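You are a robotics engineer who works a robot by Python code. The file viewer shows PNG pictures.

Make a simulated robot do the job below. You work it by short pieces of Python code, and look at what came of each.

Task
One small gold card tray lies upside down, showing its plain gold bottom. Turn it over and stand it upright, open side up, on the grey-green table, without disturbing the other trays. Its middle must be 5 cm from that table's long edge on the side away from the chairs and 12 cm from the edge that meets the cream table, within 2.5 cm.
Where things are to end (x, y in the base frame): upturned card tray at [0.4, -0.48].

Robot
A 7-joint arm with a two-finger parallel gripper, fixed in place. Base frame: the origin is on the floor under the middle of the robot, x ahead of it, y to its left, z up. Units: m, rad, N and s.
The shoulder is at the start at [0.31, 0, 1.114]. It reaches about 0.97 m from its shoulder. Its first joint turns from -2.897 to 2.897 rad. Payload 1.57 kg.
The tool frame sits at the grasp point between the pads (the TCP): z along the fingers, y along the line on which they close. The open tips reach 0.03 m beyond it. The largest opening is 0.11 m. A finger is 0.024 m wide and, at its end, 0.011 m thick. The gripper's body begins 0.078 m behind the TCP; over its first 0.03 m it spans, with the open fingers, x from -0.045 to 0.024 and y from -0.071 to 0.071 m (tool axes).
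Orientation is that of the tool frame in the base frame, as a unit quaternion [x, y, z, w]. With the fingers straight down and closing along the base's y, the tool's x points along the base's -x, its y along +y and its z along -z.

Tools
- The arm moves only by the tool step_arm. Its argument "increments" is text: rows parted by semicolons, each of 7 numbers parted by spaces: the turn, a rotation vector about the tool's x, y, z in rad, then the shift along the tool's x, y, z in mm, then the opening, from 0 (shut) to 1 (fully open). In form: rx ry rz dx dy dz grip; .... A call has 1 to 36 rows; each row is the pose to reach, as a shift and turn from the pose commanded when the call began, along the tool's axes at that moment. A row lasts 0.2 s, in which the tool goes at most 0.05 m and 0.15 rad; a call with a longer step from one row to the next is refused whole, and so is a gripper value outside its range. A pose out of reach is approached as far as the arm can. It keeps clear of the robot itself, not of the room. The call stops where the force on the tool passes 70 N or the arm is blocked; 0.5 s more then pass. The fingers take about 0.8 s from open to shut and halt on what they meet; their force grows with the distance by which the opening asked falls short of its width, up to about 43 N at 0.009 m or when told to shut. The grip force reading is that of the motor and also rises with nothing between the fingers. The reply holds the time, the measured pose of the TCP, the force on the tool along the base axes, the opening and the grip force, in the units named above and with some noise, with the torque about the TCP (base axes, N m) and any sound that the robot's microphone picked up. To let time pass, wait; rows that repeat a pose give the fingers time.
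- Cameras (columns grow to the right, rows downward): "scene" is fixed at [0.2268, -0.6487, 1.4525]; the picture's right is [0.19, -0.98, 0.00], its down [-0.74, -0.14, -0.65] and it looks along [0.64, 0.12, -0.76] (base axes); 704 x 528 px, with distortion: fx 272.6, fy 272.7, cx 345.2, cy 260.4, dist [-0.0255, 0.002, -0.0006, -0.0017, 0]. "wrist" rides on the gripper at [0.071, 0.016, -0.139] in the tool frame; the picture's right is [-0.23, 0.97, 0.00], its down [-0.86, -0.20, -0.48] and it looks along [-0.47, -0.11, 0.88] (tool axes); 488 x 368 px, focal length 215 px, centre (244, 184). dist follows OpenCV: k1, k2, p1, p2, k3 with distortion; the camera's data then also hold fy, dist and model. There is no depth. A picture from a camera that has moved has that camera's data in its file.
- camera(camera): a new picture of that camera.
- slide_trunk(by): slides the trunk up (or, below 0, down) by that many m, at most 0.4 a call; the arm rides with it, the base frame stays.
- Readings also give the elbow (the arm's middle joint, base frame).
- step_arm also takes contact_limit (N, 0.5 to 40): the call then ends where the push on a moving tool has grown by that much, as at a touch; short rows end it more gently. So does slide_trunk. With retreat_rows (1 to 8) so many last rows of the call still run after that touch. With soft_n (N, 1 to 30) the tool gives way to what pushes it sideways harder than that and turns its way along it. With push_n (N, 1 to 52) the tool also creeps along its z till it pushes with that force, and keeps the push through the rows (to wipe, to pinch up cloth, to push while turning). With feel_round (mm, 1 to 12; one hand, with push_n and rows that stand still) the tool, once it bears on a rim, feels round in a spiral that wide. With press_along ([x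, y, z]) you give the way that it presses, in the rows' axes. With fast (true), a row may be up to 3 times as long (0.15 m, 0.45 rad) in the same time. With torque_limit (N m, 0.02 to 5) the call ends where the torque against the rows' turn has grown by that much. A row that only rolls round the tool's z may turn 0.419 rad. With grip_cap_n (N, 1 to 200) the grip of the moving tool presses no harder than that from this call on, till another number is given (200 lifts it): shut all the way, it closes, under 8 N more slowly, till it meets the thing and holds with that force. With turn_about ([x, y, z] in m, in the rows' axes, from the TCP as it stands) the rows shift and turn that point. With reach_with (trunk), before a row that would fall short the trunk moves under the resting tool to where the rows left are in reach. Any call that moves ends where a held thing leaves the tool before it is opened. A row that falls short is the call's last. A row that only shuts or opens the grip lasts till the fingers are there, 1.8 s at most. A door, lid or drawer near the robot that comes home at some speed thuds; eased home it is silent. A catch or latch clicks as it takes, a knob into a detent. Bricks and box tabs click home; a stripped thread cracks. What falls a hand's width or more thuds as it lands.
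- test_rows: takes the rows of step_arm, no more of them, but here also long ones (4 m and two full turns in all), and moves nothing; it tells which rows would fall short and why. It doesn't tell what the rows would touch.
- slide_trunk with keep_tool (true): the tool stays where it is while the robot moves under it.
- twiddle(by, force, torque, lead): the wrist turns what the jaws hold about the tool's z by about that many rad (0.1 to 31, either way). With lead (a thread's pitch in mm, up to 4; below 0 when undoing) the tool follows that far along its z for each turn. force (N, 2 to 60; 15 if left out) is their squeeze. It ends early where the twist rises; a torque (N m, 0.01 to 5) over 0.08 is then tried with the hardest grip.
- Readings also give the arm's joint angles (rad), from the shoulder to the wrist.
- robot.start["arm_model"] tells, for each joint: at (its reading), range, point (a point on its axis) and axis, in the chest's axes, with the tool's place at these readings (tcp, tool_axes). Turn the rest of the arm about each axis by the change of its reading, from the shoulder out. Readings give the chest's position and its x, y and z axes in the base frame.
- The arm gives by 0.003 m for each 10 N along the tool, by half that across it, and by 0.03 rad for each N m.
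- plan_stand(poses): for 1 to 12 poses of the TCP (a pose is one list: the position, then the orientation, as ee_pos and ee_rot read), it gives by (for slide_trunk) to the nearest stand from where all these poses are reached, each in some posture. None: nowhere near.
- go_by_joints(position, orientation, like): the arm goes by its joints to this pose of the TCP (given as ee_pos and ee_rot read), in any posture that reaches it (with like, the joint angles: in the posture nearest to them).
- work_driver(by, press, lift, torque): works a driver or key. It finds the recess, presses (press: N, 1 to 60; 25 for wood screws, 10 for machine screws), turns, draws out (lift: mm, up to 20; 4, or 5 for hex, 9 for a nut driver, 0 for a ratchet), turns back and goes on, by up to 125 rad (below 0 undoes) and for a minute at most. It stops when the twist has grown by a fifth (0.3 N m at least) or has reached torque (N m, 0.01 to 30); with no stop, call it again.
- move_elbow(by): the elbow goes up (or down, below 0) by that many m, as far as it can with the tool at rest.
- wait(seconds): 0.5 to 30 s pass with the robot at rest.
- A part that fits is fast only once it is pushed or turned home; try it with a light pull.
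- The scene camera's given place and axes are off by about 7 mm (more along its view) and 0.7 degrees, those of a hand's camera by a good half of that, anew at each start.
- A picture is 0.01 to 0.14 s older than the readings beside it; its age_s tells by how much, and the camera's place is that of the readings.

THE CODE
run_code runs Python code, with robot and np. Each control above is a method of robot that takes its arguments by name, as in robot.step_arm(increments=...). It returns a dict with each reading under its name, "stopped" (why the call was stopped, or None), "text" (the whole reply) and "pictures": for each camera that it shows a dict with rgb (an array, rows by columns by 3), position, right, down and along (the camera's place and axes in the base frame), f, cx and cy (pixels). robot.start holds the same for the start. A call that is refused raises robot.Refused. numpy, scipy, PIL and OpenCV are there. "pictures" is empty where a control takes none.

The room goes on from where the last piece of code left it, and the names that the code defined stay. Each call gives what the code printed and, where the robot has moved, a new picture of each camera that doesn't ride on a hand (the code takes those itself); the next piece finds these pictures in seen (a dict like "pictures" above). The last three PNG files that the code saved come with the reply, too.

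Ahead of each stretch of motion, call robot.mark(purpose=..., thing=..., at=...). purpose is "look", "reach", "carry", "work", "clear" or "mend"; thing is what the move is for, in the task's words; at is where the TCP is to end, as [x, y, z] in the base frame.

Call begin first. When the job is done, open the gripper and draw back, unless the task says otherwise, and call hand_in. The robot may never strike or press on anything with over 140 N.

Request:
begin()

```text
The code runs in /workdir/runs/start0.
time_s: 0.0
ee_pos: [0.4587, -0.3532, 1.0184]
ee_rot: [0.0, 1.0, 0.0, 0.0]
wrist_force: [0.2, 0.2, 0.0]
wrist_torque: [-0.04, 0.01, 0.0]
opening: 0.11
gripper_force: 0.0
joint angles: [0.166, 1.74, 1.239, 2.154, 1.241, 1.747, 0.764]
elbow: [0.6734, -0.0962, 1.1916]
trunk travel left (down, up): [-0.289, 0.321]
chest position: [0.311, 0.0002, 1.1146]
chest axes: [[1.0, 0.0, -0.0006], [0.0, 1.0, 0.0004], [0.0006, -0.0004, 1.0]]
at 0 s; pictures: scene
```

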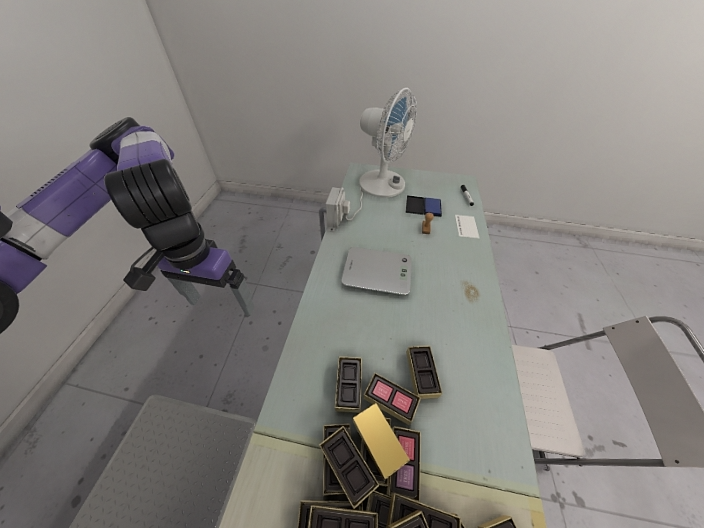

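```python
from PIL import Image
import cv2
print(robot.start.keys())
print(robot.start['text'])
print(robot.start['arm_model'])
s=robot.camera(camera='scene')['pictures']['scene']
w=robot.camera(camera='wrist')['pictures']['wrist']
print({k:v for k,v in s.items() if k!='rgb'})
print({k:v for k,v in w.items() if k!='rgb'})
Image.fromarray(s['rgb']).crop((230,320,560,528)).resize((1320,832),Image.BICUBIC).save('s_crop.png')
Image.fromarray(w['rgb']).resize((976,736),Image.BICUBIC).save('w.png')
Image.fromarray(s['rgb']).resize((1408,1056),Image.BICUBIC).save('s.png')
```

```text
dict_keys(['stopped', 'text', 'time_s', 'ee_pos', 'ee_rot', 'wrist_force', 'wrist_torque', 'opening', 'gripper_force', 'joint angles', 'elbow', 'trunk travel left (down, up)', 'chest position', 'chest axes', 'pictures', 'arm_model'])
time_s: 0.0
ee_pos: [0.4587, -0.3532, 1.0184]
ee_rot: [0.0, 1.0, 0.0, 0.0]
wrist_force: [0.2, 0.2, 0.0]
wrist_torque: [-0.04, 0.01, 0.0]
opening: 0.11
gripper_force: 0.0
joint angles: [0.166, 1.74, 1.239, 2.154, 1.241, 1.747, 0.764]
elbow: [0.6734, -0.0962, 1.1916]
trunk travel left (down, up): [-0.289, 0.321]
chest position: [0.311, 0.0002, 1.1146]
chest axes: [[1.0, 0.0, -0.0006], [0.0, 1.0, 0.0004], [0.0006, -0.0004, 1.0]]
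{'at': [0.16511, 1.74097, 1.23831, 2.15409, 1.2411, 1.74725, 0.76376], 'range': [[-2.86234, 2.86234], [-1.46608, 2.16421], [-2.56563, 2.56563], [0.03491, 2.56563], [-2.86234, 2.86234], [-2.00713, 2.00713], [-3.00197, 3.00197]], 'point': [[-0.0007, 0.0004, 0.1009], [-0.0006, 0.0004, 0.0009], [0.1106, -0.0181, 0.0204], [0.3623, -0.0965, 0.078], [0.3118, -0.1948, 0.1091], [0.1482, -0.3515, 0.1494], [0.1483, -0.3515, 0.0794]], 'axis': [[0.0006, -0.0004, -1.0], [-0.1644, -0.9864, 0.0003], [0.972, -0.162, 0.1699], [0.1048, -0.3486, -0.9314], [-0.7107, -0.6813, 0.175], [0.6921, -0.7218, 0.0004], [0.0006, 0.0, -1.0]], 'slides': [False, False, False, False, False, False, False], 'tcp': [0.1484, -0.3515, -0.0936], 'tool_axes': [[-1.0, -0.0005, -0.0006], [-0.0005, 1.0, 0.0], [0.0006, 0.0, -1.0]]}
{'position': array([ 0.2268, -0.6487,  1.4525]), 'right': array([ 0.1893, -0.9819,  0.    ]), 'down': array([-0.7427, -0.1432, -0.6542]), 'along': array([ 0.6423,  0.1239, -0.7564]), 'f': 272.6, 'cx': 345.2, 'cy': 260.4, 'fy': 272.7, 'dist': array([-0.0255,  0.002 , -0.0006, -0.0017,  0.    ]), 'model': 'radial', 'age_s': 0.084}
{'position': array([ 0.389 , -0.3362,  1.1574]), 'right': array([0.2268, 0.974 , 0.0024]), 'down': array([ 0.8544, -0.2001,  0.4796]), 'along': array([ 0.4676, -0.1067, -0.8775]), 'f': 214.8, 'cx': 244.0, 'cy': 184.0, 'age_s': 0.037}
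at 0 s; pictures: s_crop.png, w.png, s.png
```

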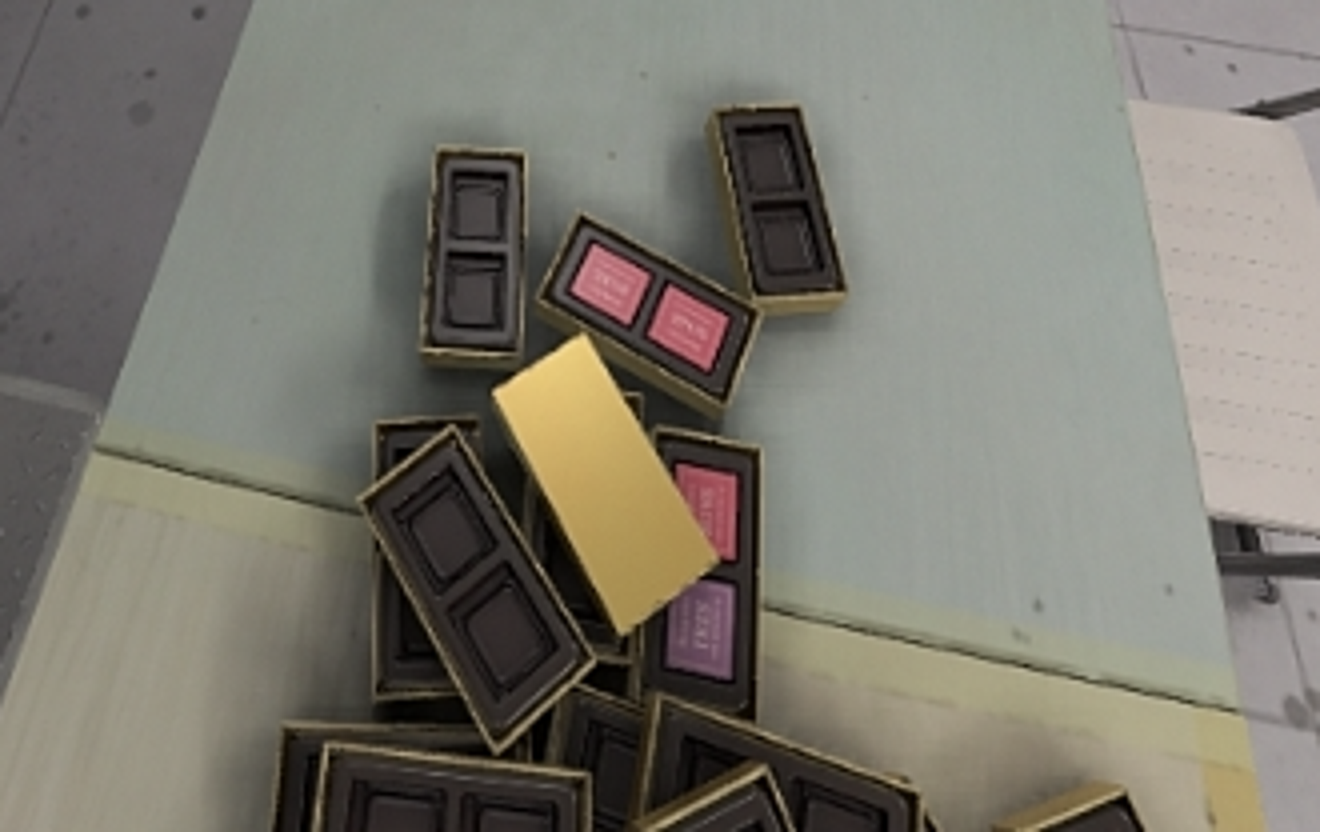

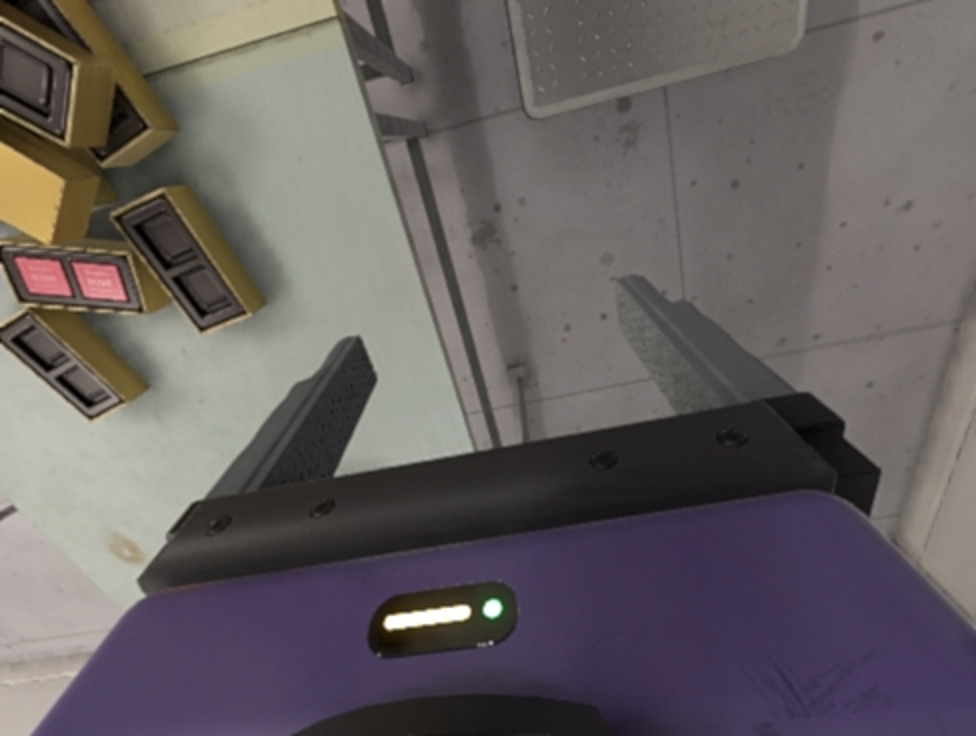

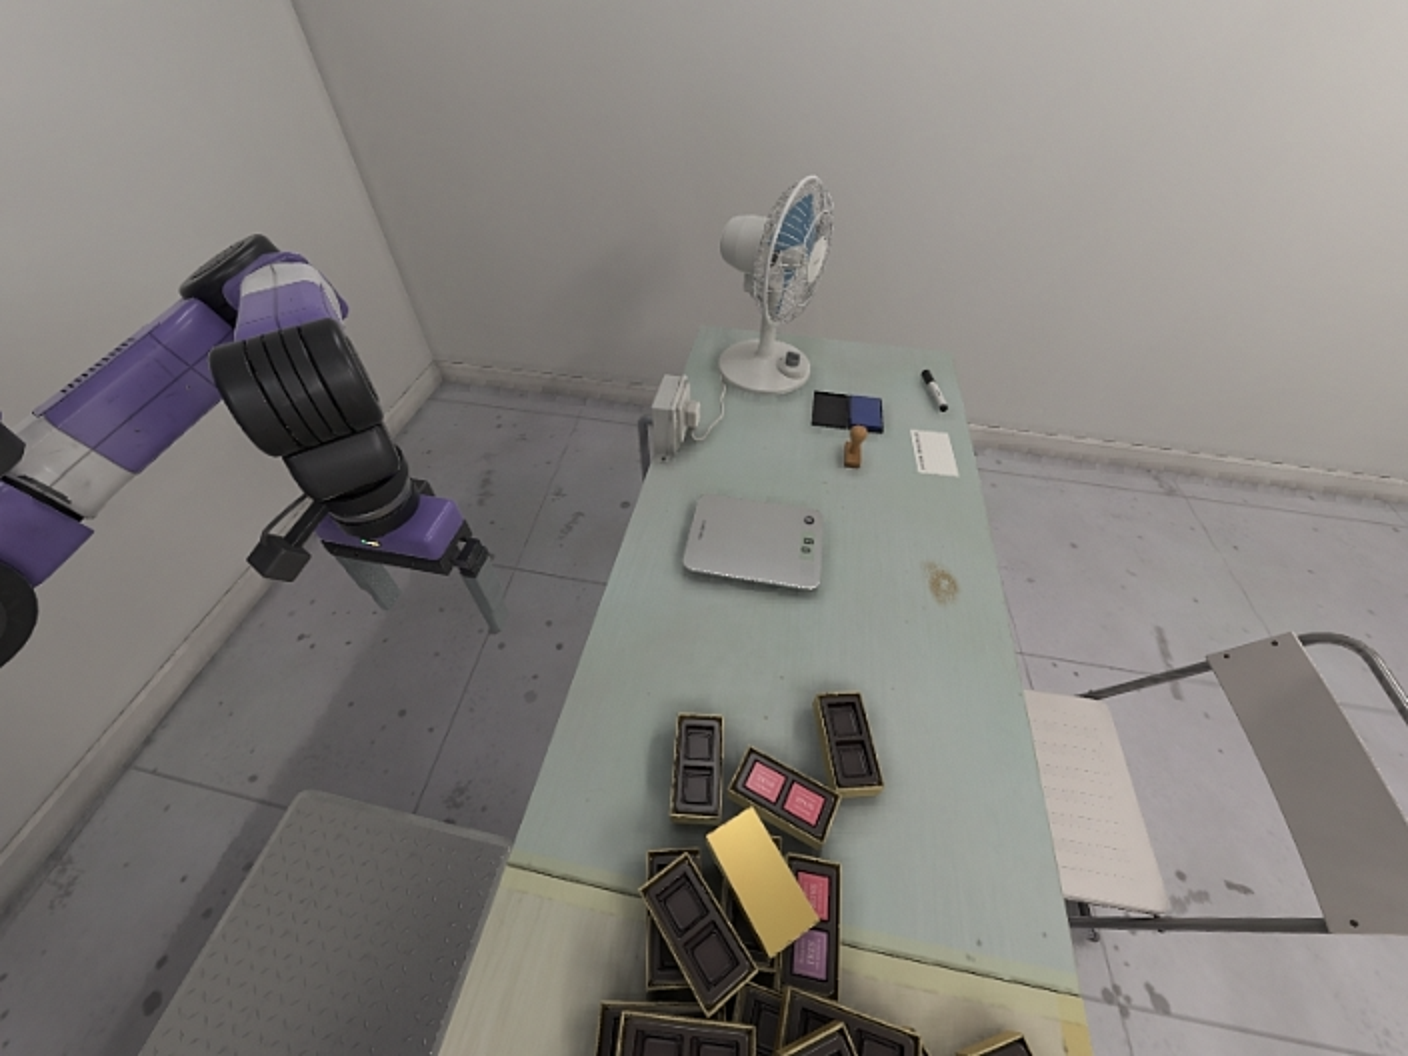

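```python
def ray(p,u,v):
    if 'dist' in p:
        K=np.array([[p['f'],0,p['cx']],[0,p.get('fy',p['f']),p['cy']],[0,0,1]])
        x,y=cv2.undistortPoints(np.array([[[u,v]]],float),K,np.array(p['dist'])).ravel()
    else:
        x=(u-p['cx'])/p['f'];y=(v-p['cy'])/p['f']
    d=x*p['right']+y*p['down']+p['along']
    return np.array(p['position']),d/np.linalg.norm(d)
def onz(p,u,v,z):
    o,d=ray(p,u,v);return o+d*(z-o[2])/d[2]
def tri(obs):
    A=np.zeros((3,3));b=np.zeros(3);rs=[]
    for p,u,v in obs:
        o,d=ray(p,u,v);M=np.eye(3)-np.outer(d,d);A+=M;b+=M@o;rs.append((o,M))
    X=np.linalg.solve(A,b)
    return X,[float(np.linalg.norm(M@(X-o))) for o,M in rs]
def proj(p,X):
    X=np.atleast_2d(X)-p['position']
    c=np.stack([X@p['right'],X@p['down'],X@p['along']],1)
    K=np.array([[p['f'],0,p['cx']],[0,p.get('fy',p['f']),p['cy']],[0,0,1]])
    return cv2.projectPoints(c,np.zeros(3),np.zeros(3),K,np.array(p.get('dist',np.zeros(5)),float))[0].reshape(-1,2)
def avg(cam,n=6):
    ps=[robot.camera(camera=cam)['pictures'][cam] for _ in range(n)]
    p=dict(ps[-1]);p['rgb']=np.mean([q['rgb'].astype(float) for q in ps],0).round().astype(np.uint8)
    for k in ('position','right','down','along'): p[k]=np.mean([q[k] for q in ps],0)
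    return p
def crop(p,box,sc,name,pts=None,gam=1.0,lines=None):
    a=(255*(p['rgb']/255.)**gam).astype(np.uint8)
    im=np.array(Image.fromarray(a).crop(box).resize(((box[2]-box[0])*sc,(box[3]-box[1])*sc),Image.BICUBIC))
    f=lambda u,v:(int(round((u+.5-box[0])*sc-.5)),int(round((v+.5-box[1])*sc-.5)))
    for u in range((box[0]+9)//10*10,box[2],10):
        x,_=f(u,0);cv2.line(im,(x,0),(x,8),(255,0,0),1);cv2.putText(im,str(u),(x-12,20),0,0.4,(255,0,0),1)
    for v in range((box[1]+9)//10*10,box[3],10):
        _,y=f(0,v);cv2.line(im,(0,y),(8,y),(255,0,0),1);cv2.putText(im,str(v),(10,y+4),0,0.4,(255,0,0),1)
    if pts is not None:
        for u,v in pts: cv2.circle(im,f(u,v),3,(0,255,255),1)
    if lines is not None:
        for a,b in lines: cv2.line(im,f(*a),f(*b),(0,255,255),1)
    Image.fromarray(im).save(name)
s0=avg('scene');w0=avg('wrist')
crop(s0,(310,335,450,515),7,'a.png',gam=.7)
crop(w0,(0,0,190,220),6,'b.png',gam=.7)
print(tri([(s0,254,432),(w0,168,8)]))
print(robot.camera(camera='scene')['text'])
```

```text
(array([ 0.28902808, -0.42930747,  0.74762121]), [0.0009506002895925216, 0.0009506002895924617])
taken
at 0 s; pictures: a.png, b.png
```

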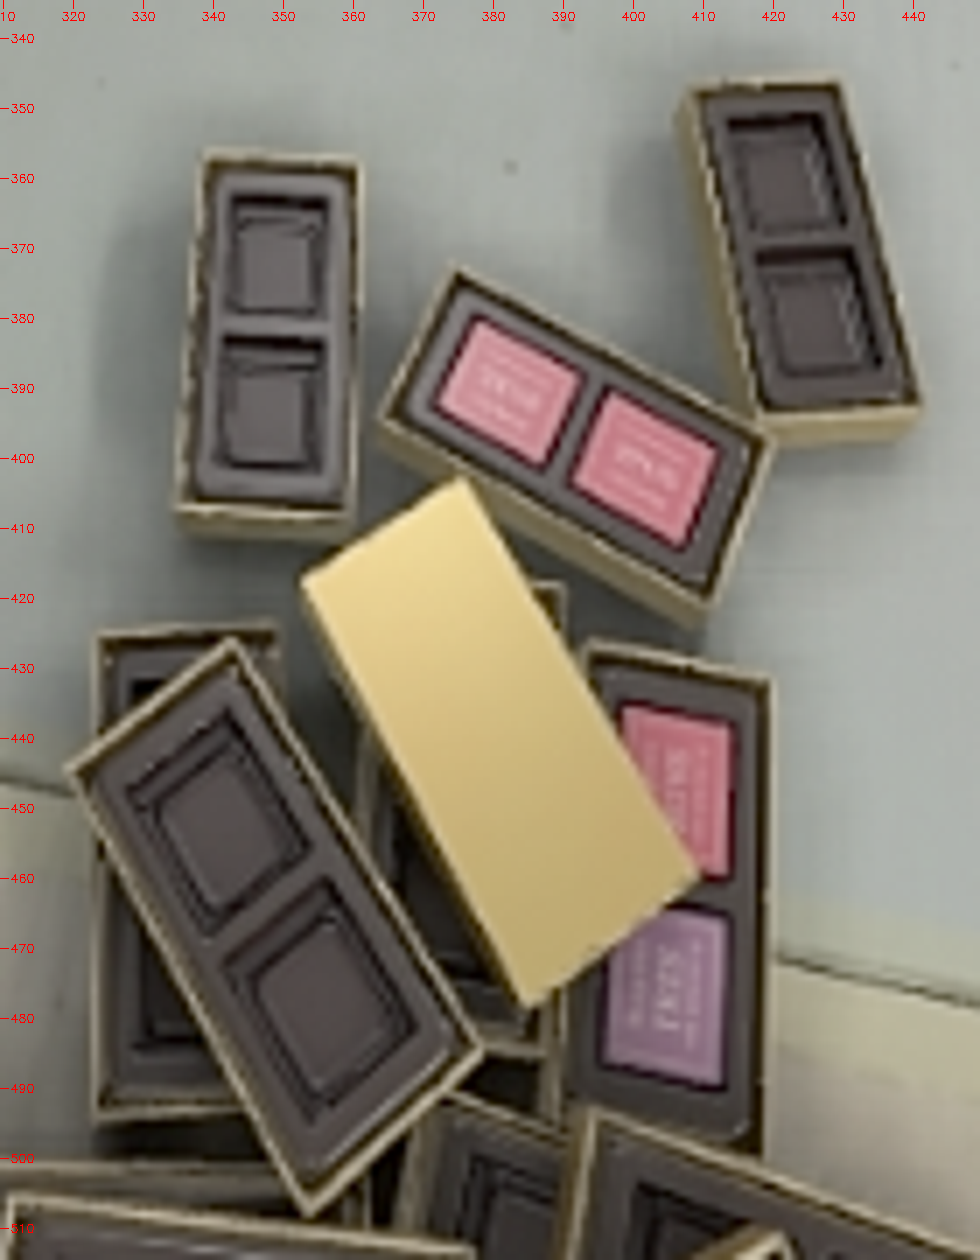

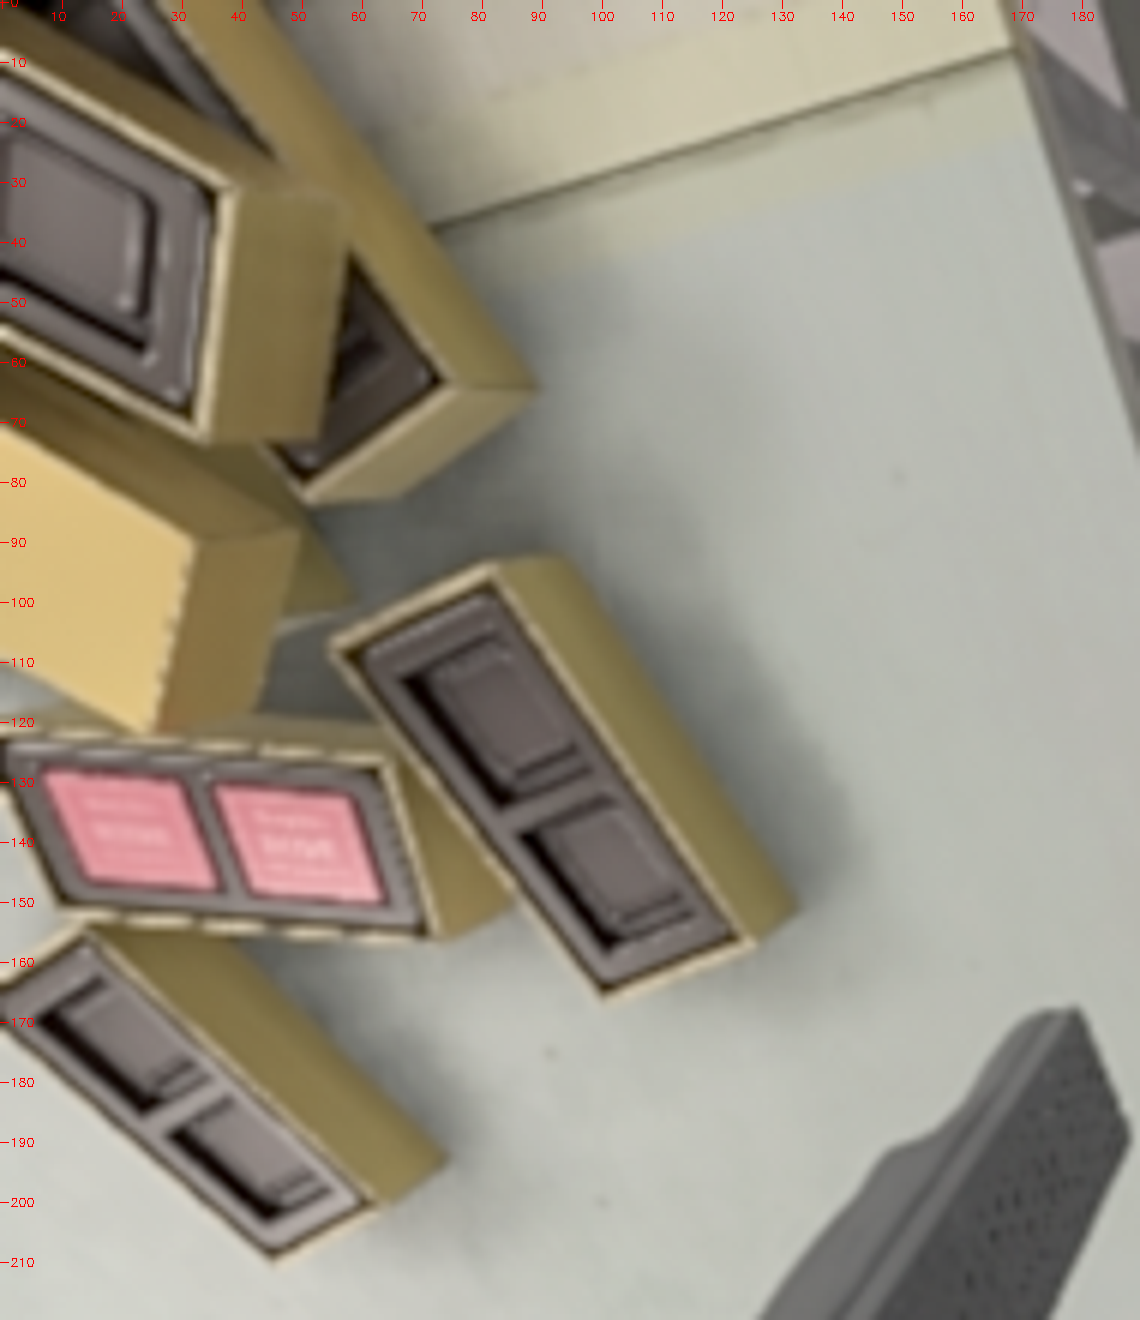

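```python
np.set_printoptions(precision=4,suppress=True,linewidth=160)
M={'A nl':((334.5,407.5),(82.5,93.5)),'A nr':((359.5,408.5),(55,107.5)),'A fr':((361.5,357.5),(100,166)),'A fl':((338.5,356.5),(125.5,157)),
'G fl':((352.3,417),(32,90)),'G fr':((375.5,402.5),(25,122)),
'B fl':((319,444),(38.5,31)),'B fr':((343,425.5),(34,73)),
'C fl':((323,425),(75,64)),'C fr':((349.5,424),(51,83)),
'P nl':((363.5,395),(65,125.5)),'P fl':((374.7,372.5),(73,156.5)),'P fr':((420,397),(9,152)),
'D fl':((408,347),(63,201)),'D fr':((430,346),(45,210)),'D nl':((417.5,394),(14,154)),
'spot1':((382.5,358.3),(91.5,175)),'spot2':((390.3,338.3),(100,199.8)),'spot3':((293.5,399.3),(149.3,79))}
R={}
for k,(a,b) in M.items():
    X,e=tri([(s0,*a),(w0,*b)]);R[k]=X;print(k,X,np.round(e,4))
for a,b in [('A nl','A nr'),('A fl','A fr'),('A nl','A fl'),('A nr','A fr'),('G fl','G fr'),('B fl','B fr'),('P fl','P fr')]: print(a,b,np.linalg.norm(R[a]-R[b]))
for z in (0.80,0.81,0.82):
    G=np.array([onz(s0,u,v,z) for u,v in [(352.3,417),(375.5,402.5),(410,460),(385,478.7)]])
    print(G,[np.linalg.norm(G[i]-G[i-1]) for i in range(4)],G.mean(0))
```

```text
A nl [ 0.3666 -0.598   0.7819] [0.0006 0.0006]
A nr [ 0.3751 -0.6532  0.7837] [0.0011 0.0011]
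A fr [ 0.489  -0.6395  0.7823] [0.0004 0.0004]
A fl [ 0.482  -0.5829  0.7826] [0.0008 0.0008]
G fl [ 0.3482 -0.6407  0.8187] [0.0004 0.0004]
G fr [ 0.3852 -0.6846  0.8167] [0.0004 0.0004]
B fl [ 0.2892 -0.585   0.818 ] [0.0004 0.0004]
B fr [ 0.3296 -0.6248  0.8167] [0.0003 0.0003]
C fl [ 0.3276 -0.5817  0.7869] [0.0007 0.0007]
C fr [ 0.3413 -0.6369  0.7824] [0.001 0.001]
P nl [ 0.4052 -0.6577  0.781 ] [0.0009 0.0009]
P fl [ 0.4592 -0.6764  0.7834] [0.0005 0.0005]
P fr [ 0.4243 -0.7852  0.783 ] [0.001 0.001]
D fl [ 0.5391 -0.7522  0.7854] [0.0018 0.0018]
D fr [ 0.5531 -0.8085  0.7814] [0.0009 0.0009]
D nl [ 0.4297 -0.7794  0.7827] [0.001 0.001]
spot1 [ 0.5108 -0.6934  0.7504] [0.0007 0.0007]
spot2 [ 0.5701 -0.7085  0.7513] [0.0009 0.0009]
spot3 [ 0.371  -0.4962  0.7514] [0.0002 0.0002]
A nl A nr 0.055869456021671635
A fl A fr 0.05706299628919328
A nl A fl 0.11634198325662413
A nr A fr 0.11469469028188001
G fl G fr 0.05739308031844286
B fl B fr 0.0567243594032897
P fl P fr 0.11418703373577563
[[ 0.3514 -0.6404  0.8   ]
 [ 0.3889 -0.6854  0.8   ]
 [ 0.2977 -0.7647  0.8   ]
 [ 0.2596 -0.7195  0.8   ]] [np.float64(0.12118937630457889), np.float64(0.05860704453052056), np.float64(0.12081466149593408), np.float64(0.059111315153930935)] [ 0.3244 -0.7025  0.8   ]
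[[ 0.3494 -0.6405  0.81  ]
 [ 0.3864 -0.6848  0.81  ]
 [ 0.2966 -0.7629  0.81  ]
 [ 0.2591 -0.7185  0.81  ]] [np.float64(0.11933206785546664), np.float64(0.05770885227717925), np.float64(0.11896309580250986), np.float64(0.05820539461517332)] [ 0.3229 -0.7017  0.81  ]
[[ 0.3475 -0.6406  0.82  ]
 [ 0.3839 -0.6843  0.82  ]
 [ 0.2956 -0.7612  0.82  ]
 [ 0.2586 -0.7174  0.82  ]] [np.float64(0.11747475940635427), np.float64(0.056810660023837965), np.float64(0.11711153010908555), np.float64(0.05729947407641571)] [ 0.3214 -0.7009  0.82  ]
at 0 s; pictures: none, as the robot has not moved
```

```python
crop(w0,(80,150,210,270),8,'a.png',gam=.6)
crop(w0,(295,120,445,240),7,'b.png',gam=.6)
crop(s0,(95,150,265,325),6,'c.png',gam=.6)
print(tri([(s0,152,396),(w0,401,22)]))
for u,v in [(254,432),(320,447.5),(421,471),(540,497.5)]: print('seam s',onz(s0,u,v,.75))
for u,v in [(168,8),(72,38)]: print('seam w',onz(w0,u,v,.75))
for u,v in [(168,8),(189,72),(235,224)]: print('edge w',onz(w0,u,v,.75))
```

```text
(array([0.3838, 0.2948, 0.1109]), [0.008223172578276206, 0.008223172578276108])
seam s [ 0.2896 -0.4306  0.75  ]
seam s [ 0.2897 -0.5817  0.75  ]
seam s [ 0.2883 -0.7969  0.75  ]
seam s [ 0.2859 -1.032   0.75  ]
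seam w [ 0.2888 -0.4283  0.75  ]
seam w [ 0.2894 -0.5899  0.75  ]
edge w [ 0.2888 -0.4283  0.75  ]
edge w [ 0.376  -0.4271  0.75  ]
edge w [ 0.708  -0.4317  0.75  ]
at 0 s; pictures: a.png, b.png, c.png
```

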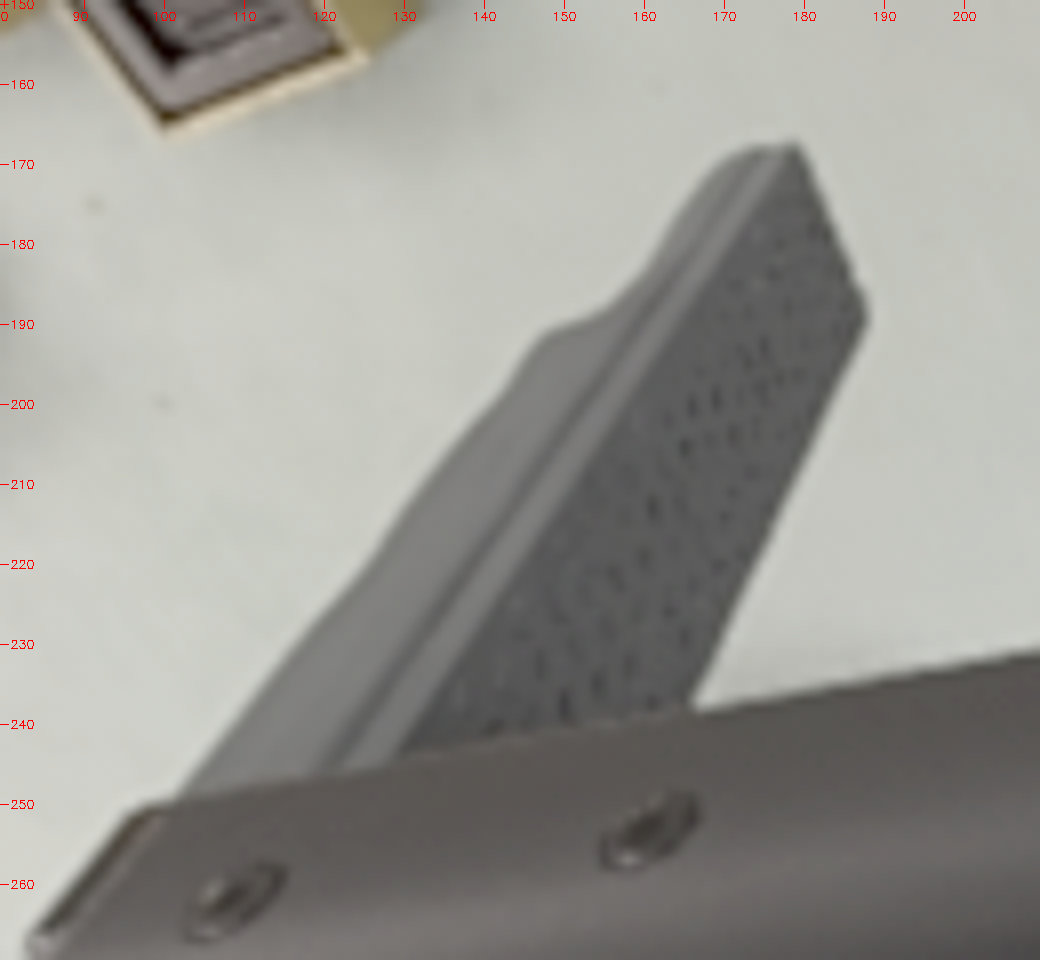

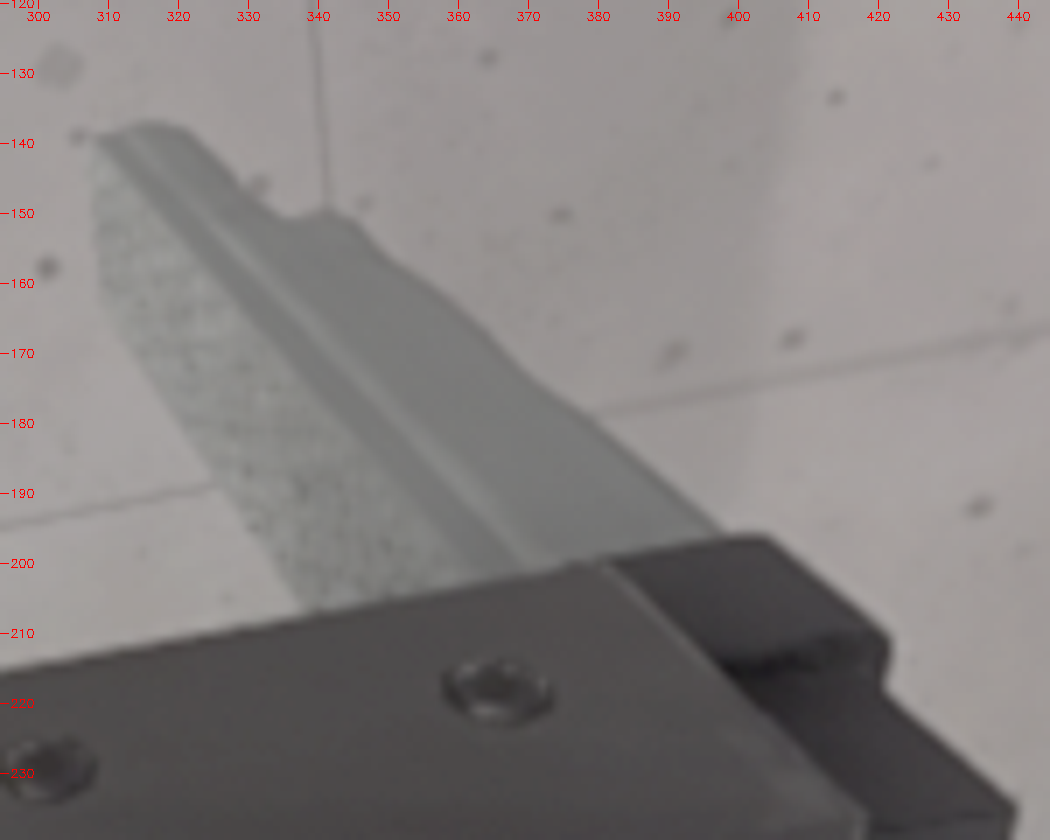

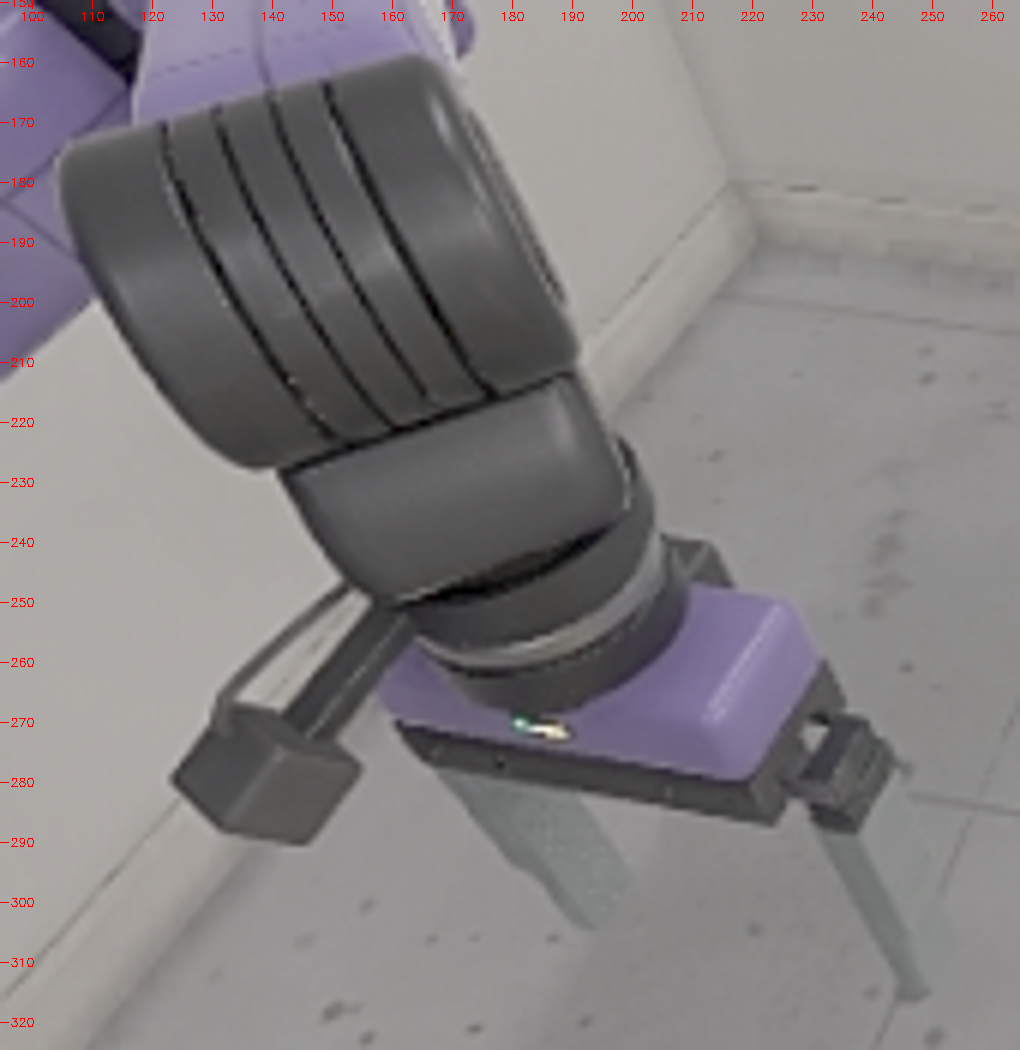

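```python
from scipy.spatial.transform import Rotation as Ro, Slerp
p0=np.array(robot.start['ee_pos']);R0=Ro.from_quat(robot.start['ee_rot'])
def toolray(p,u,v,pos,rot):
    o,d=ray(p,u,v);return rot.inv().apply(o-pos),rot.inv().apply(d)
def ontool(u,v,ax,val):
    o,d=toolray(w0,u,v,p0,R0);return o+d*(val-o[ax])/d[ax]
print('L inner')
for uv in [(179,167.5),(188,189),(166,238),(128,244)]: print(uv,ontool(*uv,1,-.055))
print('R inner')
for uv in [(307.5,139),(309,163),(338,207),(362,203)]: print(uv,ontool(*uv,1,.055))
print('L side')
for uv in [(179,167.5),(171,169),(160,184),(155,189),(147,192),(133,210),(126,220),(102,249),(128,244)]: print(uv,ontool(*uv,0,.012))
print('R side')
for uv in [(307.5,139),(320,137.5),(333,150),(343,150),(359,162),(372,175),(398,196),(362,203)]: print(uv,ontool(*uv,0,.012))
print(proj(s0,p0+R0.apply([[.012,-.055,.03],[.012,-.066,.03],[-.012,-.066,.03],[.012,.055,.03],[-.012,.055,.03]])))
G=np.array([onz(s0,u,v,.817) for u,v in [(352.3,417),(375.5,402.5),(410,460),(385,478.7)]])
Gc=G.mean(0);U=(G[0]+G[1]-G[2]-G[3]);U/=np.linalg.norm(U);N=np.cross([0,0,1],U)
print(Gc,U,np.degrees(np.arctan2(U[1],U[0])))
polys={'G':(.817,[(352.3,417),(375.5,402.5),(410,460),(385,478.7)]),'B':(.817,[(319,444),(343,425.5),(379,485),(354,508)]),
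'A':(.783,[(334.5,407.5),(359.5,408.5),(361.5,357.5),(338.5,356.5)]),'P':(.783,[(363.5,395),(374.7,372.5),(420,397),(411,421)]),
'C':(.783,[(323,425),(349.5,424),(352,493),(323,494.5)]),'E':(.783,[(364,418),(390,418),(388,485.5),(359,485.5)]),'F':(.783,[(393.5,426.5),(420,431.5),(419,502),(389,496)])}
for k,(z,pp) in polys.items():
    X=np.array([onz(s0,u,v,z) for u,v in pp])-Gc
    print(k,np.round(np.c_[X@U,X@N]*1000,1).tolist())
```

```text
L inner
(179, 167.5) [ 0.0075 -0.055   0.0317]
(188, 189) [-0.0147 -0.055   0.0319]
(166, 238) [-0.0149 -0.055  -0.0322]
(128, 244) [ 0.0087 -0.055  -0.0611]
R inner
(307.5, 139) [0.0091 0.055  0.0274]
(309, 163) [-0.0132  0.055   0.0301]
(338, 207) [-0.0142  0.055  -0.0338]
(362, 203) [ 0.0079  0.055  -0.0619]
L side
(179, 167.5) [ 0.012  -0.0498  0.0194]
(171, 169) [ 0.012  -0.0569  0.02  ]
(160, 184) [ 0.012  -0.0573 -0.0052]
(155, 189) [ 0.012  -0.0585 -0.0118]
(147, 192) [ 0.012  -0.0635 -0.0139]
(133, 210) [ 0.012  -0.0636 -0.0347]
(126, 220) [ 0.012  -0.0631 -0.0442]
(102, 249) [ 0.012  -0.0642 -0.0655]
(128, 244) [ 0.012  -0.0511 -0.0654]
R side
(307.5, 139) [0.012  0.0532 0.0195]
(320, 137.5) [0.012  0.0617 0.0169]
(333, 150) [ 0.012   0.0615 -0.0101]
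(343, 150) [ 0.012   0.0664 -0.0132]
(359, 162) [ 0.012   0.0671 -0.0325]
(372, 175) [ 0.012   0.0661 -0.0478]
(398, 196) [ 0.012   0.0664 -0.0667]
(362, 203) [ 0.012   0.0525 -0.067 ]
[[243.906  315.4681]
 [249.2577 316.4504]
 [254.2686 305.836 ]
 [192.1575 305.893 ]
 [198.554  295.8974]]
[ 0.3218 -0.7011  0.817 ] [ 0.7557  0.655  -0.    ] 40.916372734997964
G [[59.5, 28.5], [58.4, -28.5], [-59.3, -28.8], [-58.5, 28.8]]
B [[51.4, 109.5], [55.7, 52.9], [-60.6, 43.5], [-65.0, 99.2]]
A [[100.8, 49.2], [71.2, 2.1], [166.8, -63.1], [197.7, -14.8]]
P [[90.5, -20.6], [119.7, -71.0], [21.7, -129.7], [-6.3, -81.3]]
C [[83.0, 86.9], [56.1, 36.7], [-46.0, 91.2], [-20.5, 139.6]]
E [[50.2, 3.6], [21.6, -45.4], [-71.2, 25.9], [-43.1, 73.9]]
F [[4.5, -42.3], [-31.7, -85.4], [-120.5, -9.8], [-85.0, 33.4]]
at 0 s; pictures: none, as the robot has not moved
```

```python
am=robot.start['arm_model'];ch0=np.array(robot.start['chest position'])
def fk(q,ch=ch0):
    Rr=np.eye(3);t=np.zeros(3);pts=[];axs=[]
    for i in range(7):
        p=np.array(am['point'][i]);a=np.array(am['axis'][i]);a/=np.linalg.norm(a)
        pts.append(Rr@p+t+ch);axs.append(Rr@a)
        Ri=Ro.from_rotvec(a*(q[i]-am['at'][i])).as_matrix()
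        t=t+Rr@(p-Ri@p);Rr=Rr@Ri
    return Rr@np.array(am['tcp'])+t+ch,Ro.from_matrix(Rr@np.array(am['tool_axes']).T),np.array(pts),np.array(axs)
def ik(q,p,r,n=30):
    q=np.array(q,float)
    for _ in range(n):
        x,rr,pts,axs=fk(q)
        e=np.r_[p-x,0.3*(r*rr.inv()).as_rotvec()]
        if np.linalg.norm(e)<1e-5:break
        J=np.r_[np.cross(axs,x-pts).T,0.3*axs.T]
        q+=J.T@np.linalg.solve(J@J.T+1e-5*np.eye(6),e)
    return q
def frame(z,x):
    z=np.array(z,float);z/=np.linalg.norm(z);x=np.array(x,float);x-=z*(x@z);x/=np.linalg.norm(x)
    return Ro.from_matrix(np.c_[x,np.cross(z,x),z])
Z=np.array([0,0,1.]);al=np.radians(20)
Rg=frame(-U*np.cos(al)-Z*np.sin(al),Z)
corner=Gc+U*0.036;corner[2]=0.785
Pg=corner-Rg.apply([-.012,0,.03])
Ppre=Pg+U*0.055+Z*0.035
Y=np.array([0,1.,0])
Rp=frame(-Y*np.cos(al)+Z*np.sin(al),-Z)
Tc=Rg.inv().apply(Gc-Z*.0167-Pg)
Pp=np.array([.402,-.48,.7667])-Rp.apply(Tc)
print(Pg,Ppre,Pp,Tc)
def rows(poses,base):
    bp,br=base;out=[]
    for p,r,g in poses:
        out.append(' '.join(f'{v:.4f}' for v in (br.inv()*r).as_rotvec())+' '+' '.join(f'{v:.2f}' for v in br.inv().apply(p-bp)*1000)+f' {g:.3f}')
    return '; '.join(out)
def sl(a,b,t): return a*Ro.from_rotvec((a.inv()*b).as_rotvec()*t)
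ss=lambda t:(lambda t:t*t*(3-2*t))(np.clip(t,0,1))
def bez(P,t):
    P=[np.array(p) for p in P]
    while len(P)>1:P=[a*(1-t)+b*t for a,b in zip(P,P[1:])]
    return P[0]
n=18
path1=[(bez([p0,Ppre+U*.04+Z*.07,Ppre],ss(i/n)),sl(R0,Rg,ss(i/n)),1+(0.63-1)*ss(i/n)) for i in range(1,n+1)]
def sim(q,path,every=3):
    for i,(p,r,g) in enumerate(path):
        q=ik(q,p,r);_,_,pts,_=fk(q)
        if i%every==every-1 or i==len(path)-1: print(i,np.round(q,2),'elb',np.round(pts[3],3),'wr',np.round(pts[5],3),'tcp',np.round(p,3))
    return q
q1=sim(robot.start['joint angles'],path1);qg=sim(q1,[(Pg,Rg,.63)])
def carry(sign,n=30):
    out=[];Rn=Rp*Ro.from_rotvec([0,0,np.pi])
    for i in range(1,n+1):
        t=ss(i/n)
        out.append((bez([Pg+Z*.09,Pp+Z*.16,Pp+Z*.03],t),sl(Rg,Rn,t)*Ro.from_rotvec([0,0,sign*np.pi*t]),0))
    return out+[(Pp,Rp,0)]
for sg in (1,-1):
    print(sg);c=carry(sg);sim(qg,c)
    print(robot.test_rows(increments=rows(path1[2::3]+[(Pg,Rg,.63),(Pg+Z*.09,Rg,0)]+c[2::2],(p0,R0)))['text'])
```

```text
[ 0.3673 -0.6618  0.8065] [ 0.4088 -0.6257  0.8415] [ 0.402  -0.4199  0.7605] [0.0147 0.     0.0586]
2 [0.21 1.68 1.28 2.07 1.29 1.69 0.77] elb [ 0.673 -0.113  1.168] wr [ 0.476 -0.38   1.245] tcp [ 0.456 -0.388  1.003]
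5 [0.28 1.54 1.32 1.88 1.36 1.54 0.8 ] elb [ 0.667 -0.139  1.112] wr [ 0.517 -0.433  1.196] tcp [ 0.448 -0.466  0.965]
8 [0.33 1.34 1.33 1.69 1.4  1.34 0.85] elb [ 0.651 -0.157  1.038] wr [ 0.559 -0.475  1.119] tcp [ 0.436 -0.545  0.921]
11 [0.36 1.13 1.3  1.56 1.4  1.13 0.91] elb [ 0.625 -0.157  0.963] wr [ 0.582 -0.488  1.029] tcp [ 0.424 -0.597  0.88 ]
14 [0.36 0.96 1.26 1.51 1.37 0.99 0.98] elb [ 0.596 -0.145  0.906] wr [ 0.584 -0.482  0.955] tcp [ 0.413 -0.621  0.852]
17 [0.35 0.88 1.25 1.49 1.35 0.94 1.01] elb [ 0.582 -0.138  0.883] wr [ 0.581 -0.476  0.925] tcp [ 0.409 -0.626  0.842]
0 [0.49 0.86 1.24 1.37 1.36 0.86 1.07] elb [ 0.555 -0.172  0.876] wr [ 0.54  -0.512  0.89 ] tcp [ 0.367 -0.662  0.807]
1
2 [0.42 0.96 1.24 1.58 1.42 0.84 0.9 ] elb [ 0.587 -0.164  0.907] wr [ 0.539 -0.493  0.977] tcp [ 0.369 -0.648  0.898]
5 [0.29 0.87 1.29 1.75 1.52 0.79 1.07] elb [ 0.587 -0.12   0.879] wr [ 0.535 -0.445  0.967] tcp [ 0.374 -0.614  0.9  ]
8 [0.09 0.75 1.38 1.94 1.66 0.74 1.36] elb [ 0.571 -0.061  0.841] wr [ 0.527 -0.381  0.949] tcp [ 0.381 -0.569  0.9  ]
11 [-0.19  0.61  1.56  2.11  1.76  0.68  1.8 ] elb [0.532 0.004 0.803] wr [ 0.514 -0.316  0.92 ] tcp [ 0.387 -0.521  0.894]
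14 [-0.54  0.56  1.88  2.2   1.77  0.52  2.38] elb [0.494 0.067 0.786] wr [ 0.494 -0.259  0.882] tcp [ 0.393 -0.48   0.882]
17 [-0.73  0.64  2.18  2.22  1.54  0.22  3.15] elb [0.489 0.118 0.797] wr [ 0.471 -0.22   0.837] tcp [ 0.398 -0.45   0.863]
20 [-1.22  0.49  2.53  2.17  1.21  0.34  4.1 ] elb [0.383 0.136 0.764] wr [ 0.446 -0.198  0.791] tcp [ 0.4   -0.431  0.839]
23 [-1.64  0.44  2.85  2.09  0.98  0.45  4.8 ] elb [0.312 0.132 0.755] wr [ 0.424 -0.19   0.749] tcp [ 0.402 -0.423  0.816]
26 [-1.88  0.43  3.04  2.01  0.85  0.52  5.24] elb [0.276 0.122 0.753] wr [ 0.408 -0.19   0.719] tcp [ 0.402 -0.42   0.798]
29 [-1.96  0.43  3.11  1.98  0.8   0.55  5.4 ] elb [0.264 0.116 0.753] wr [ 0.402 -0.192  0.707] tcp [ 0.402 -0.42   0.79 ]
30 [-2.01  0.42  3.14  1.88  0.75  0.63  5.48] elb [0.26  0.109 0.751] wr [ 0.402 -0.192  0.677] tcp [ 0.402 -0.42   0.76 ]
would fall short: row 21, 22, 23 (row 21: joint 3, 7 at its end (1 is at the shoulder); short by 0.009 m and 0.122 rad; another posture of the arm reaches the last pose; with reach_with the robot looks for a place from which the rows are in reach)
-1
2 [0.42 0.97 1.25 1.58 1.41 0.83 0.73] elb [ 0.589 -0.163  0.909] wr [ 0.539 -0.493  0.977] tcp [ 0.369 -0.648  0.898]
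5 [0.28 0.9  1.32 1.75 1.5  0.76 0.42] elb [ 0.594 -0.119  0.887] wr [ 0.535 -0.445  0.967] tcp [ 0.374 -0.614  0.9  ]
8 [ 0.08  0.79  1.42  1.94  1.63  0.69 -0.01] elb [ 0.582 -0.059  0.852] wr [ 0.527 -0.381  0.949] tcp [ 0.381 -0.569  0.9  ]
11 [-0.19  0.6   1.56  2.11  1.76  0.68 -0.41] elb [0.531 0.003 0.802] wr [ 0.514 -0.316  0.92 ] tcp [ 0.387 -0.521  0.894]
14 [-0.62  0.43  1.87  2.2   1.78  0.67 -0.71] elb [0.451 0.057 0.763] wr [ 0.494 -0.259  0.882] tcp [ 0.393 -0.48   0.882]
17 [-0.95  0.48  2.24  2.22  1.62  0.44 -0.92] elb [0.425 0.111 0.767] wr [ 0.471 -0.219  0.837] tcp [ 0.398 -0.45   0.863]
20 [-1.2   0.5   2.52  2.17  1.18  0.33 -0.81] elb [0.388 0.137 0.766] wr [ 0.446 -0.198  0.791] tcp [ 0.4   -0.431  0.839]
23 [-1.48  0.47  2.76  2.09  0.83  0.38 -0.71] elb [0.336 0.139 0.759] wr [ 0.424 -0.19   0.749] tcp [ 0.402 -0.423  0.816]
26 [-1.64  0.45  2.91  2.01  0.62  0.45 -0.68] elb [0.31  0.134 0.756] wr [ 0.408 -0.19   0.719] tcp [ 0.402 -0.42   0.798]
29 [-1.69  0.44  2.95  1.98  0.55  0.47 -0.68] elb [0.302 0.131 0.755] wr [ 0.402 -0.192  0.707] tcp [ 0.402 -0.42   0.79 ]
30 [-1.73  0.43  2.98  1.88  0.52  0.56 -0.63] elb [0.296 0.123 0.752] wr [ 0.402 -0.192  0.677] tcp [ 0.402 -0.42   0.76 ]
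would fall short: row 17, 18, 19, 20, 21, 22, 23 (row 17: joint 3, 5 at its end (1 is at the shoulder); short by 0.005 m and 1.239 rad; another posture of the arm reaches the last pose; with reach_with the robot looks for a place from which the rows are in reach)
at 0 s; pictures: scene
```

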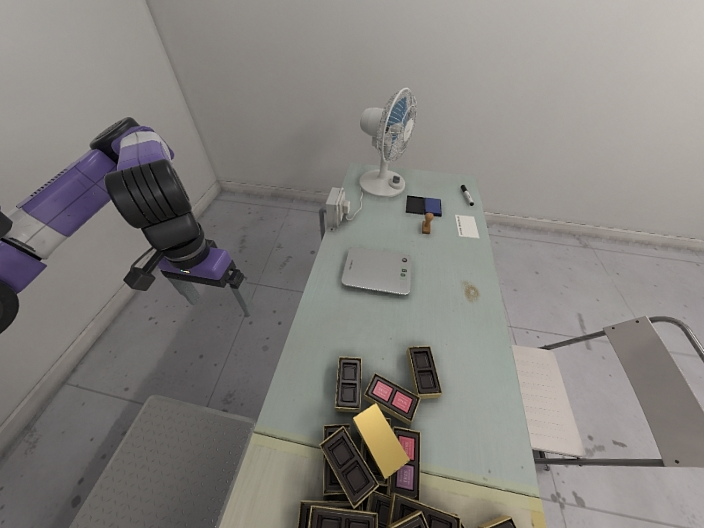

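```python
from scipy.optimize import least_squares
lim=np.array(am['range'])
def ik3(p,r,q3,dz,seed):
    def f(q):
        x,rr,_,_=fk(q,ch0+Z*dz);return np.r_[p-x,.3*(r*rr.inv()).as_rotvec(),.3*(q[2]-q3)]
    s=least_squares(f,seed);return s.x,s.cost
for dz in (0.1,0,-.12,-.25):
  for nm,p,r in (('grasp',Pg,Rg),('place',Pp,Rp)):
    for q3 in (0.6,1.0,1.4,1.8,2.2):
        q,c=ik3(p,r,q3,dz,[0,1.2,q3,1.8,1.4,.8 if nm=='grasp' else -.8,1 if nm=='grasp' else -2])
        q=(q+np.pi)%(2*np.pi)-np.pi
        print(dz,nm,np.round(q,2),round(c,6),np.round(fk(q,ch0+Z*dz)[2][3],3))
```

```text
0.1 grasp [0.81 0.57 0.6  1.13 1.67 1.13 1.34] 0.0 [ 0.454 -0.183  0.911]
0.1 grasp [0.64 0.68 1.   1.13 1.42 0.96 1.35] 0.0 [ 0.497 -0.177  0.931]
0.1 grasp [0.54 0.85 1.4  1.13 1.05 0.76 1.44] 0.0 [ 0.542 -0.181  0.97 ]
0.1 grasp [0.55 1.09 1.8  1.13 0.42 0.58 1.75] 0.0 [ 0.577 -0.205  1.031]
0.1 grasp [ 0.66  1.32  2.2   1.13 -0.44  0.58  2.28] 0.0 [ 0.579 -0.247  1.099]
0.1 place [-0.31 -0.55  0.6   1.5   1.42  1.42 -0.95] 0.0 [ 0.151 -0.073  0.875]
0.1 place [-0.48 -0.35  0.93  1.17  1.23  1.42 -0.78] 0.001924 [ 0.227 -0.077  0.849]
0.1 place [-0.47 -0.09  1.38  0.93  0.69  1.32 -0.5 ] 0.003396 [ 0.305 -0.045  0.835]
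0.1 place [-0.47  0.12  1.82  0.94 -2.93 -1.21  2.85] 0.003302 [ 0.359 -0.016  0.835]
0.1 place [-0.48  0.4   2.28  1.24  2.77 -1.   -3.11] 0.001541 [0.436 0.033 0.855]
0 grasp [0.78 0.61 0.6  1.37 1.75 1.21 1.06] 0.0 [ 0.47  -0.186  0.821]
0 grasp [0.58 0.74 1.   1.37 1.54 1.   1.05] 0.0 [ 0.522 -0.175  0.848]
0 grasp [0.46 0.96 1.4  1.37 1.19 0.74 1.12] 0.0 [ 0.578 -0.174  0.903]
0 grasp [0.47 1.26 1.8  1.37 0.5  0.49 1.5 ] 0.0 [ 0.615 -0.196  0.991]
0 grasp [ 0.6   1.54  2.2   1.37 -0.56  0.5   2.25] 0.0 [ 0.607 -0.24   1.083]
0 place [-0.29 -0.7   0.6   1.88  1.53  1.39 -1.2 ] 0.0 [ 0.105 -0.083  0.803]
0 place [-0.52 -0.6   0.84  1.72  1.57  1.44 -1.21] 0.003096 [ 0.155 -0.12   0.786]
0 place [-0.53 -0.16  1.34  1.28  0.95  1.21 -0.83] 0.007979 [ 0.286 -0.057  0.737]
0 place [-0.54  0.22  1.89  1.33 -2.87 -0.94  2.67] 0.007605 [0.39  0.006 0.74 ]
0 place [-0.51  0.64  2.34  1.76  2.42 -0.66 -2.84] 0.002296 [0.504 0.076 0.793]
-0.12 grasp [0.76 0.75 0.6  1.54 1.76 1.28 0.79] 0.0 [ 0.5   -0.21   0.737]
-0.12 grasp [0.55 0.91 1.   1.54 1.54 1.03 0.77] 0.0 [ 0.56  -0.192  0.777]
-0.12 grasp [0.43 1.18 1.4  1.54 1.17 0.71 0.86] 0.0 [ 0.617 -0.182  0.856]
-0.12 grasp [0.44 1.52 1.8  1.54 0.38 0.44 1.36] 0.0 [ 0.639 -0.196  0.968]
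-0.12 grasp [ 0.58  1.82  2.2   1.54 -0.71  0.5   2.18] 0.0 [ 0.607 -0.231  1.069]
-0.12 place [ 0.08 -0.61  0.6   2.24  1.58  1.01 -1.52] 0.0 [ 0.117 -0.006  0.664]
-0.12 place [-0.5  -0.79  0.88  2.22  1.82  1.45 -1.57] 0.001653 [ 0.101 -0.147  0.71 ]
-0.12 place [-0.61 -0.48  1.21  2.13  1.82  1.28 -1.79] 0.007944 [ 0.197 -0.122  0.65 ]
-0.12 place [-0.59  0.56  2.    2.15  0.93  0.09 -1.43] 0.006919 [0.486 0.077 0.663]
-0.12 place [-0.49  0.82  2.3   2.22  1.69 -0.5  -2.17] 0.001066 [0.554 0.098 0.716]
-0.25 grasp [0.76 0.98 0.6  1.58 1.69 1.32 0.55] 0.0 [ 0.537 -0.245  0.678]
-0.25 grasp [0.55 1.17 1.   1.58 1.42 1.02 0.56] 0.0 [ 0.6   -0.215  0.735]
-0.25 grasp [0.43 1.48 1.4  1.58 0.97 0.68 0.73] 0.0 [ 0.641 -0.192  0.836]
-0.25 grasp [0.44 1.83 1.8  1.58 0.07 0.47 1.37] 0.0 [ 0.631 -0.191  0.955]
-0.25 grasp [ 0.58  2.11  2.2   1.58 -0.8   0.6   2.01] 0.0 [ 0.578 -0.21   1.042]
-0.25 place [ 0.38 -0.36  0.6   2.55  2.03  0.75 -2.18] 0.0 [0.204 0.019 0.498]
-0.25 place [-0.45 -0.86  0.99  2.55  1.99  1.41 -1.85] 9e-06 [ 0.076 -0.148  0.601]
-0.25 place [-0.5  -0.47  1.33  2.57  2.2   1.2  -2.28] 0.001851 [ 0.183 -0.112  0.522]
-0.25 place [-0.5   0.57  1.87  2.57 -0.02 -0.47 -0.54] 0.001477 [0.5   0.062 0.538]
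-0.25 place [-0.23  1.13  2.2   2.55  1.15 -0.9  -1.78] 0.0 [0.645 0.047 0.684]
at 0 s; pictures: none, as the robot has not moved
```

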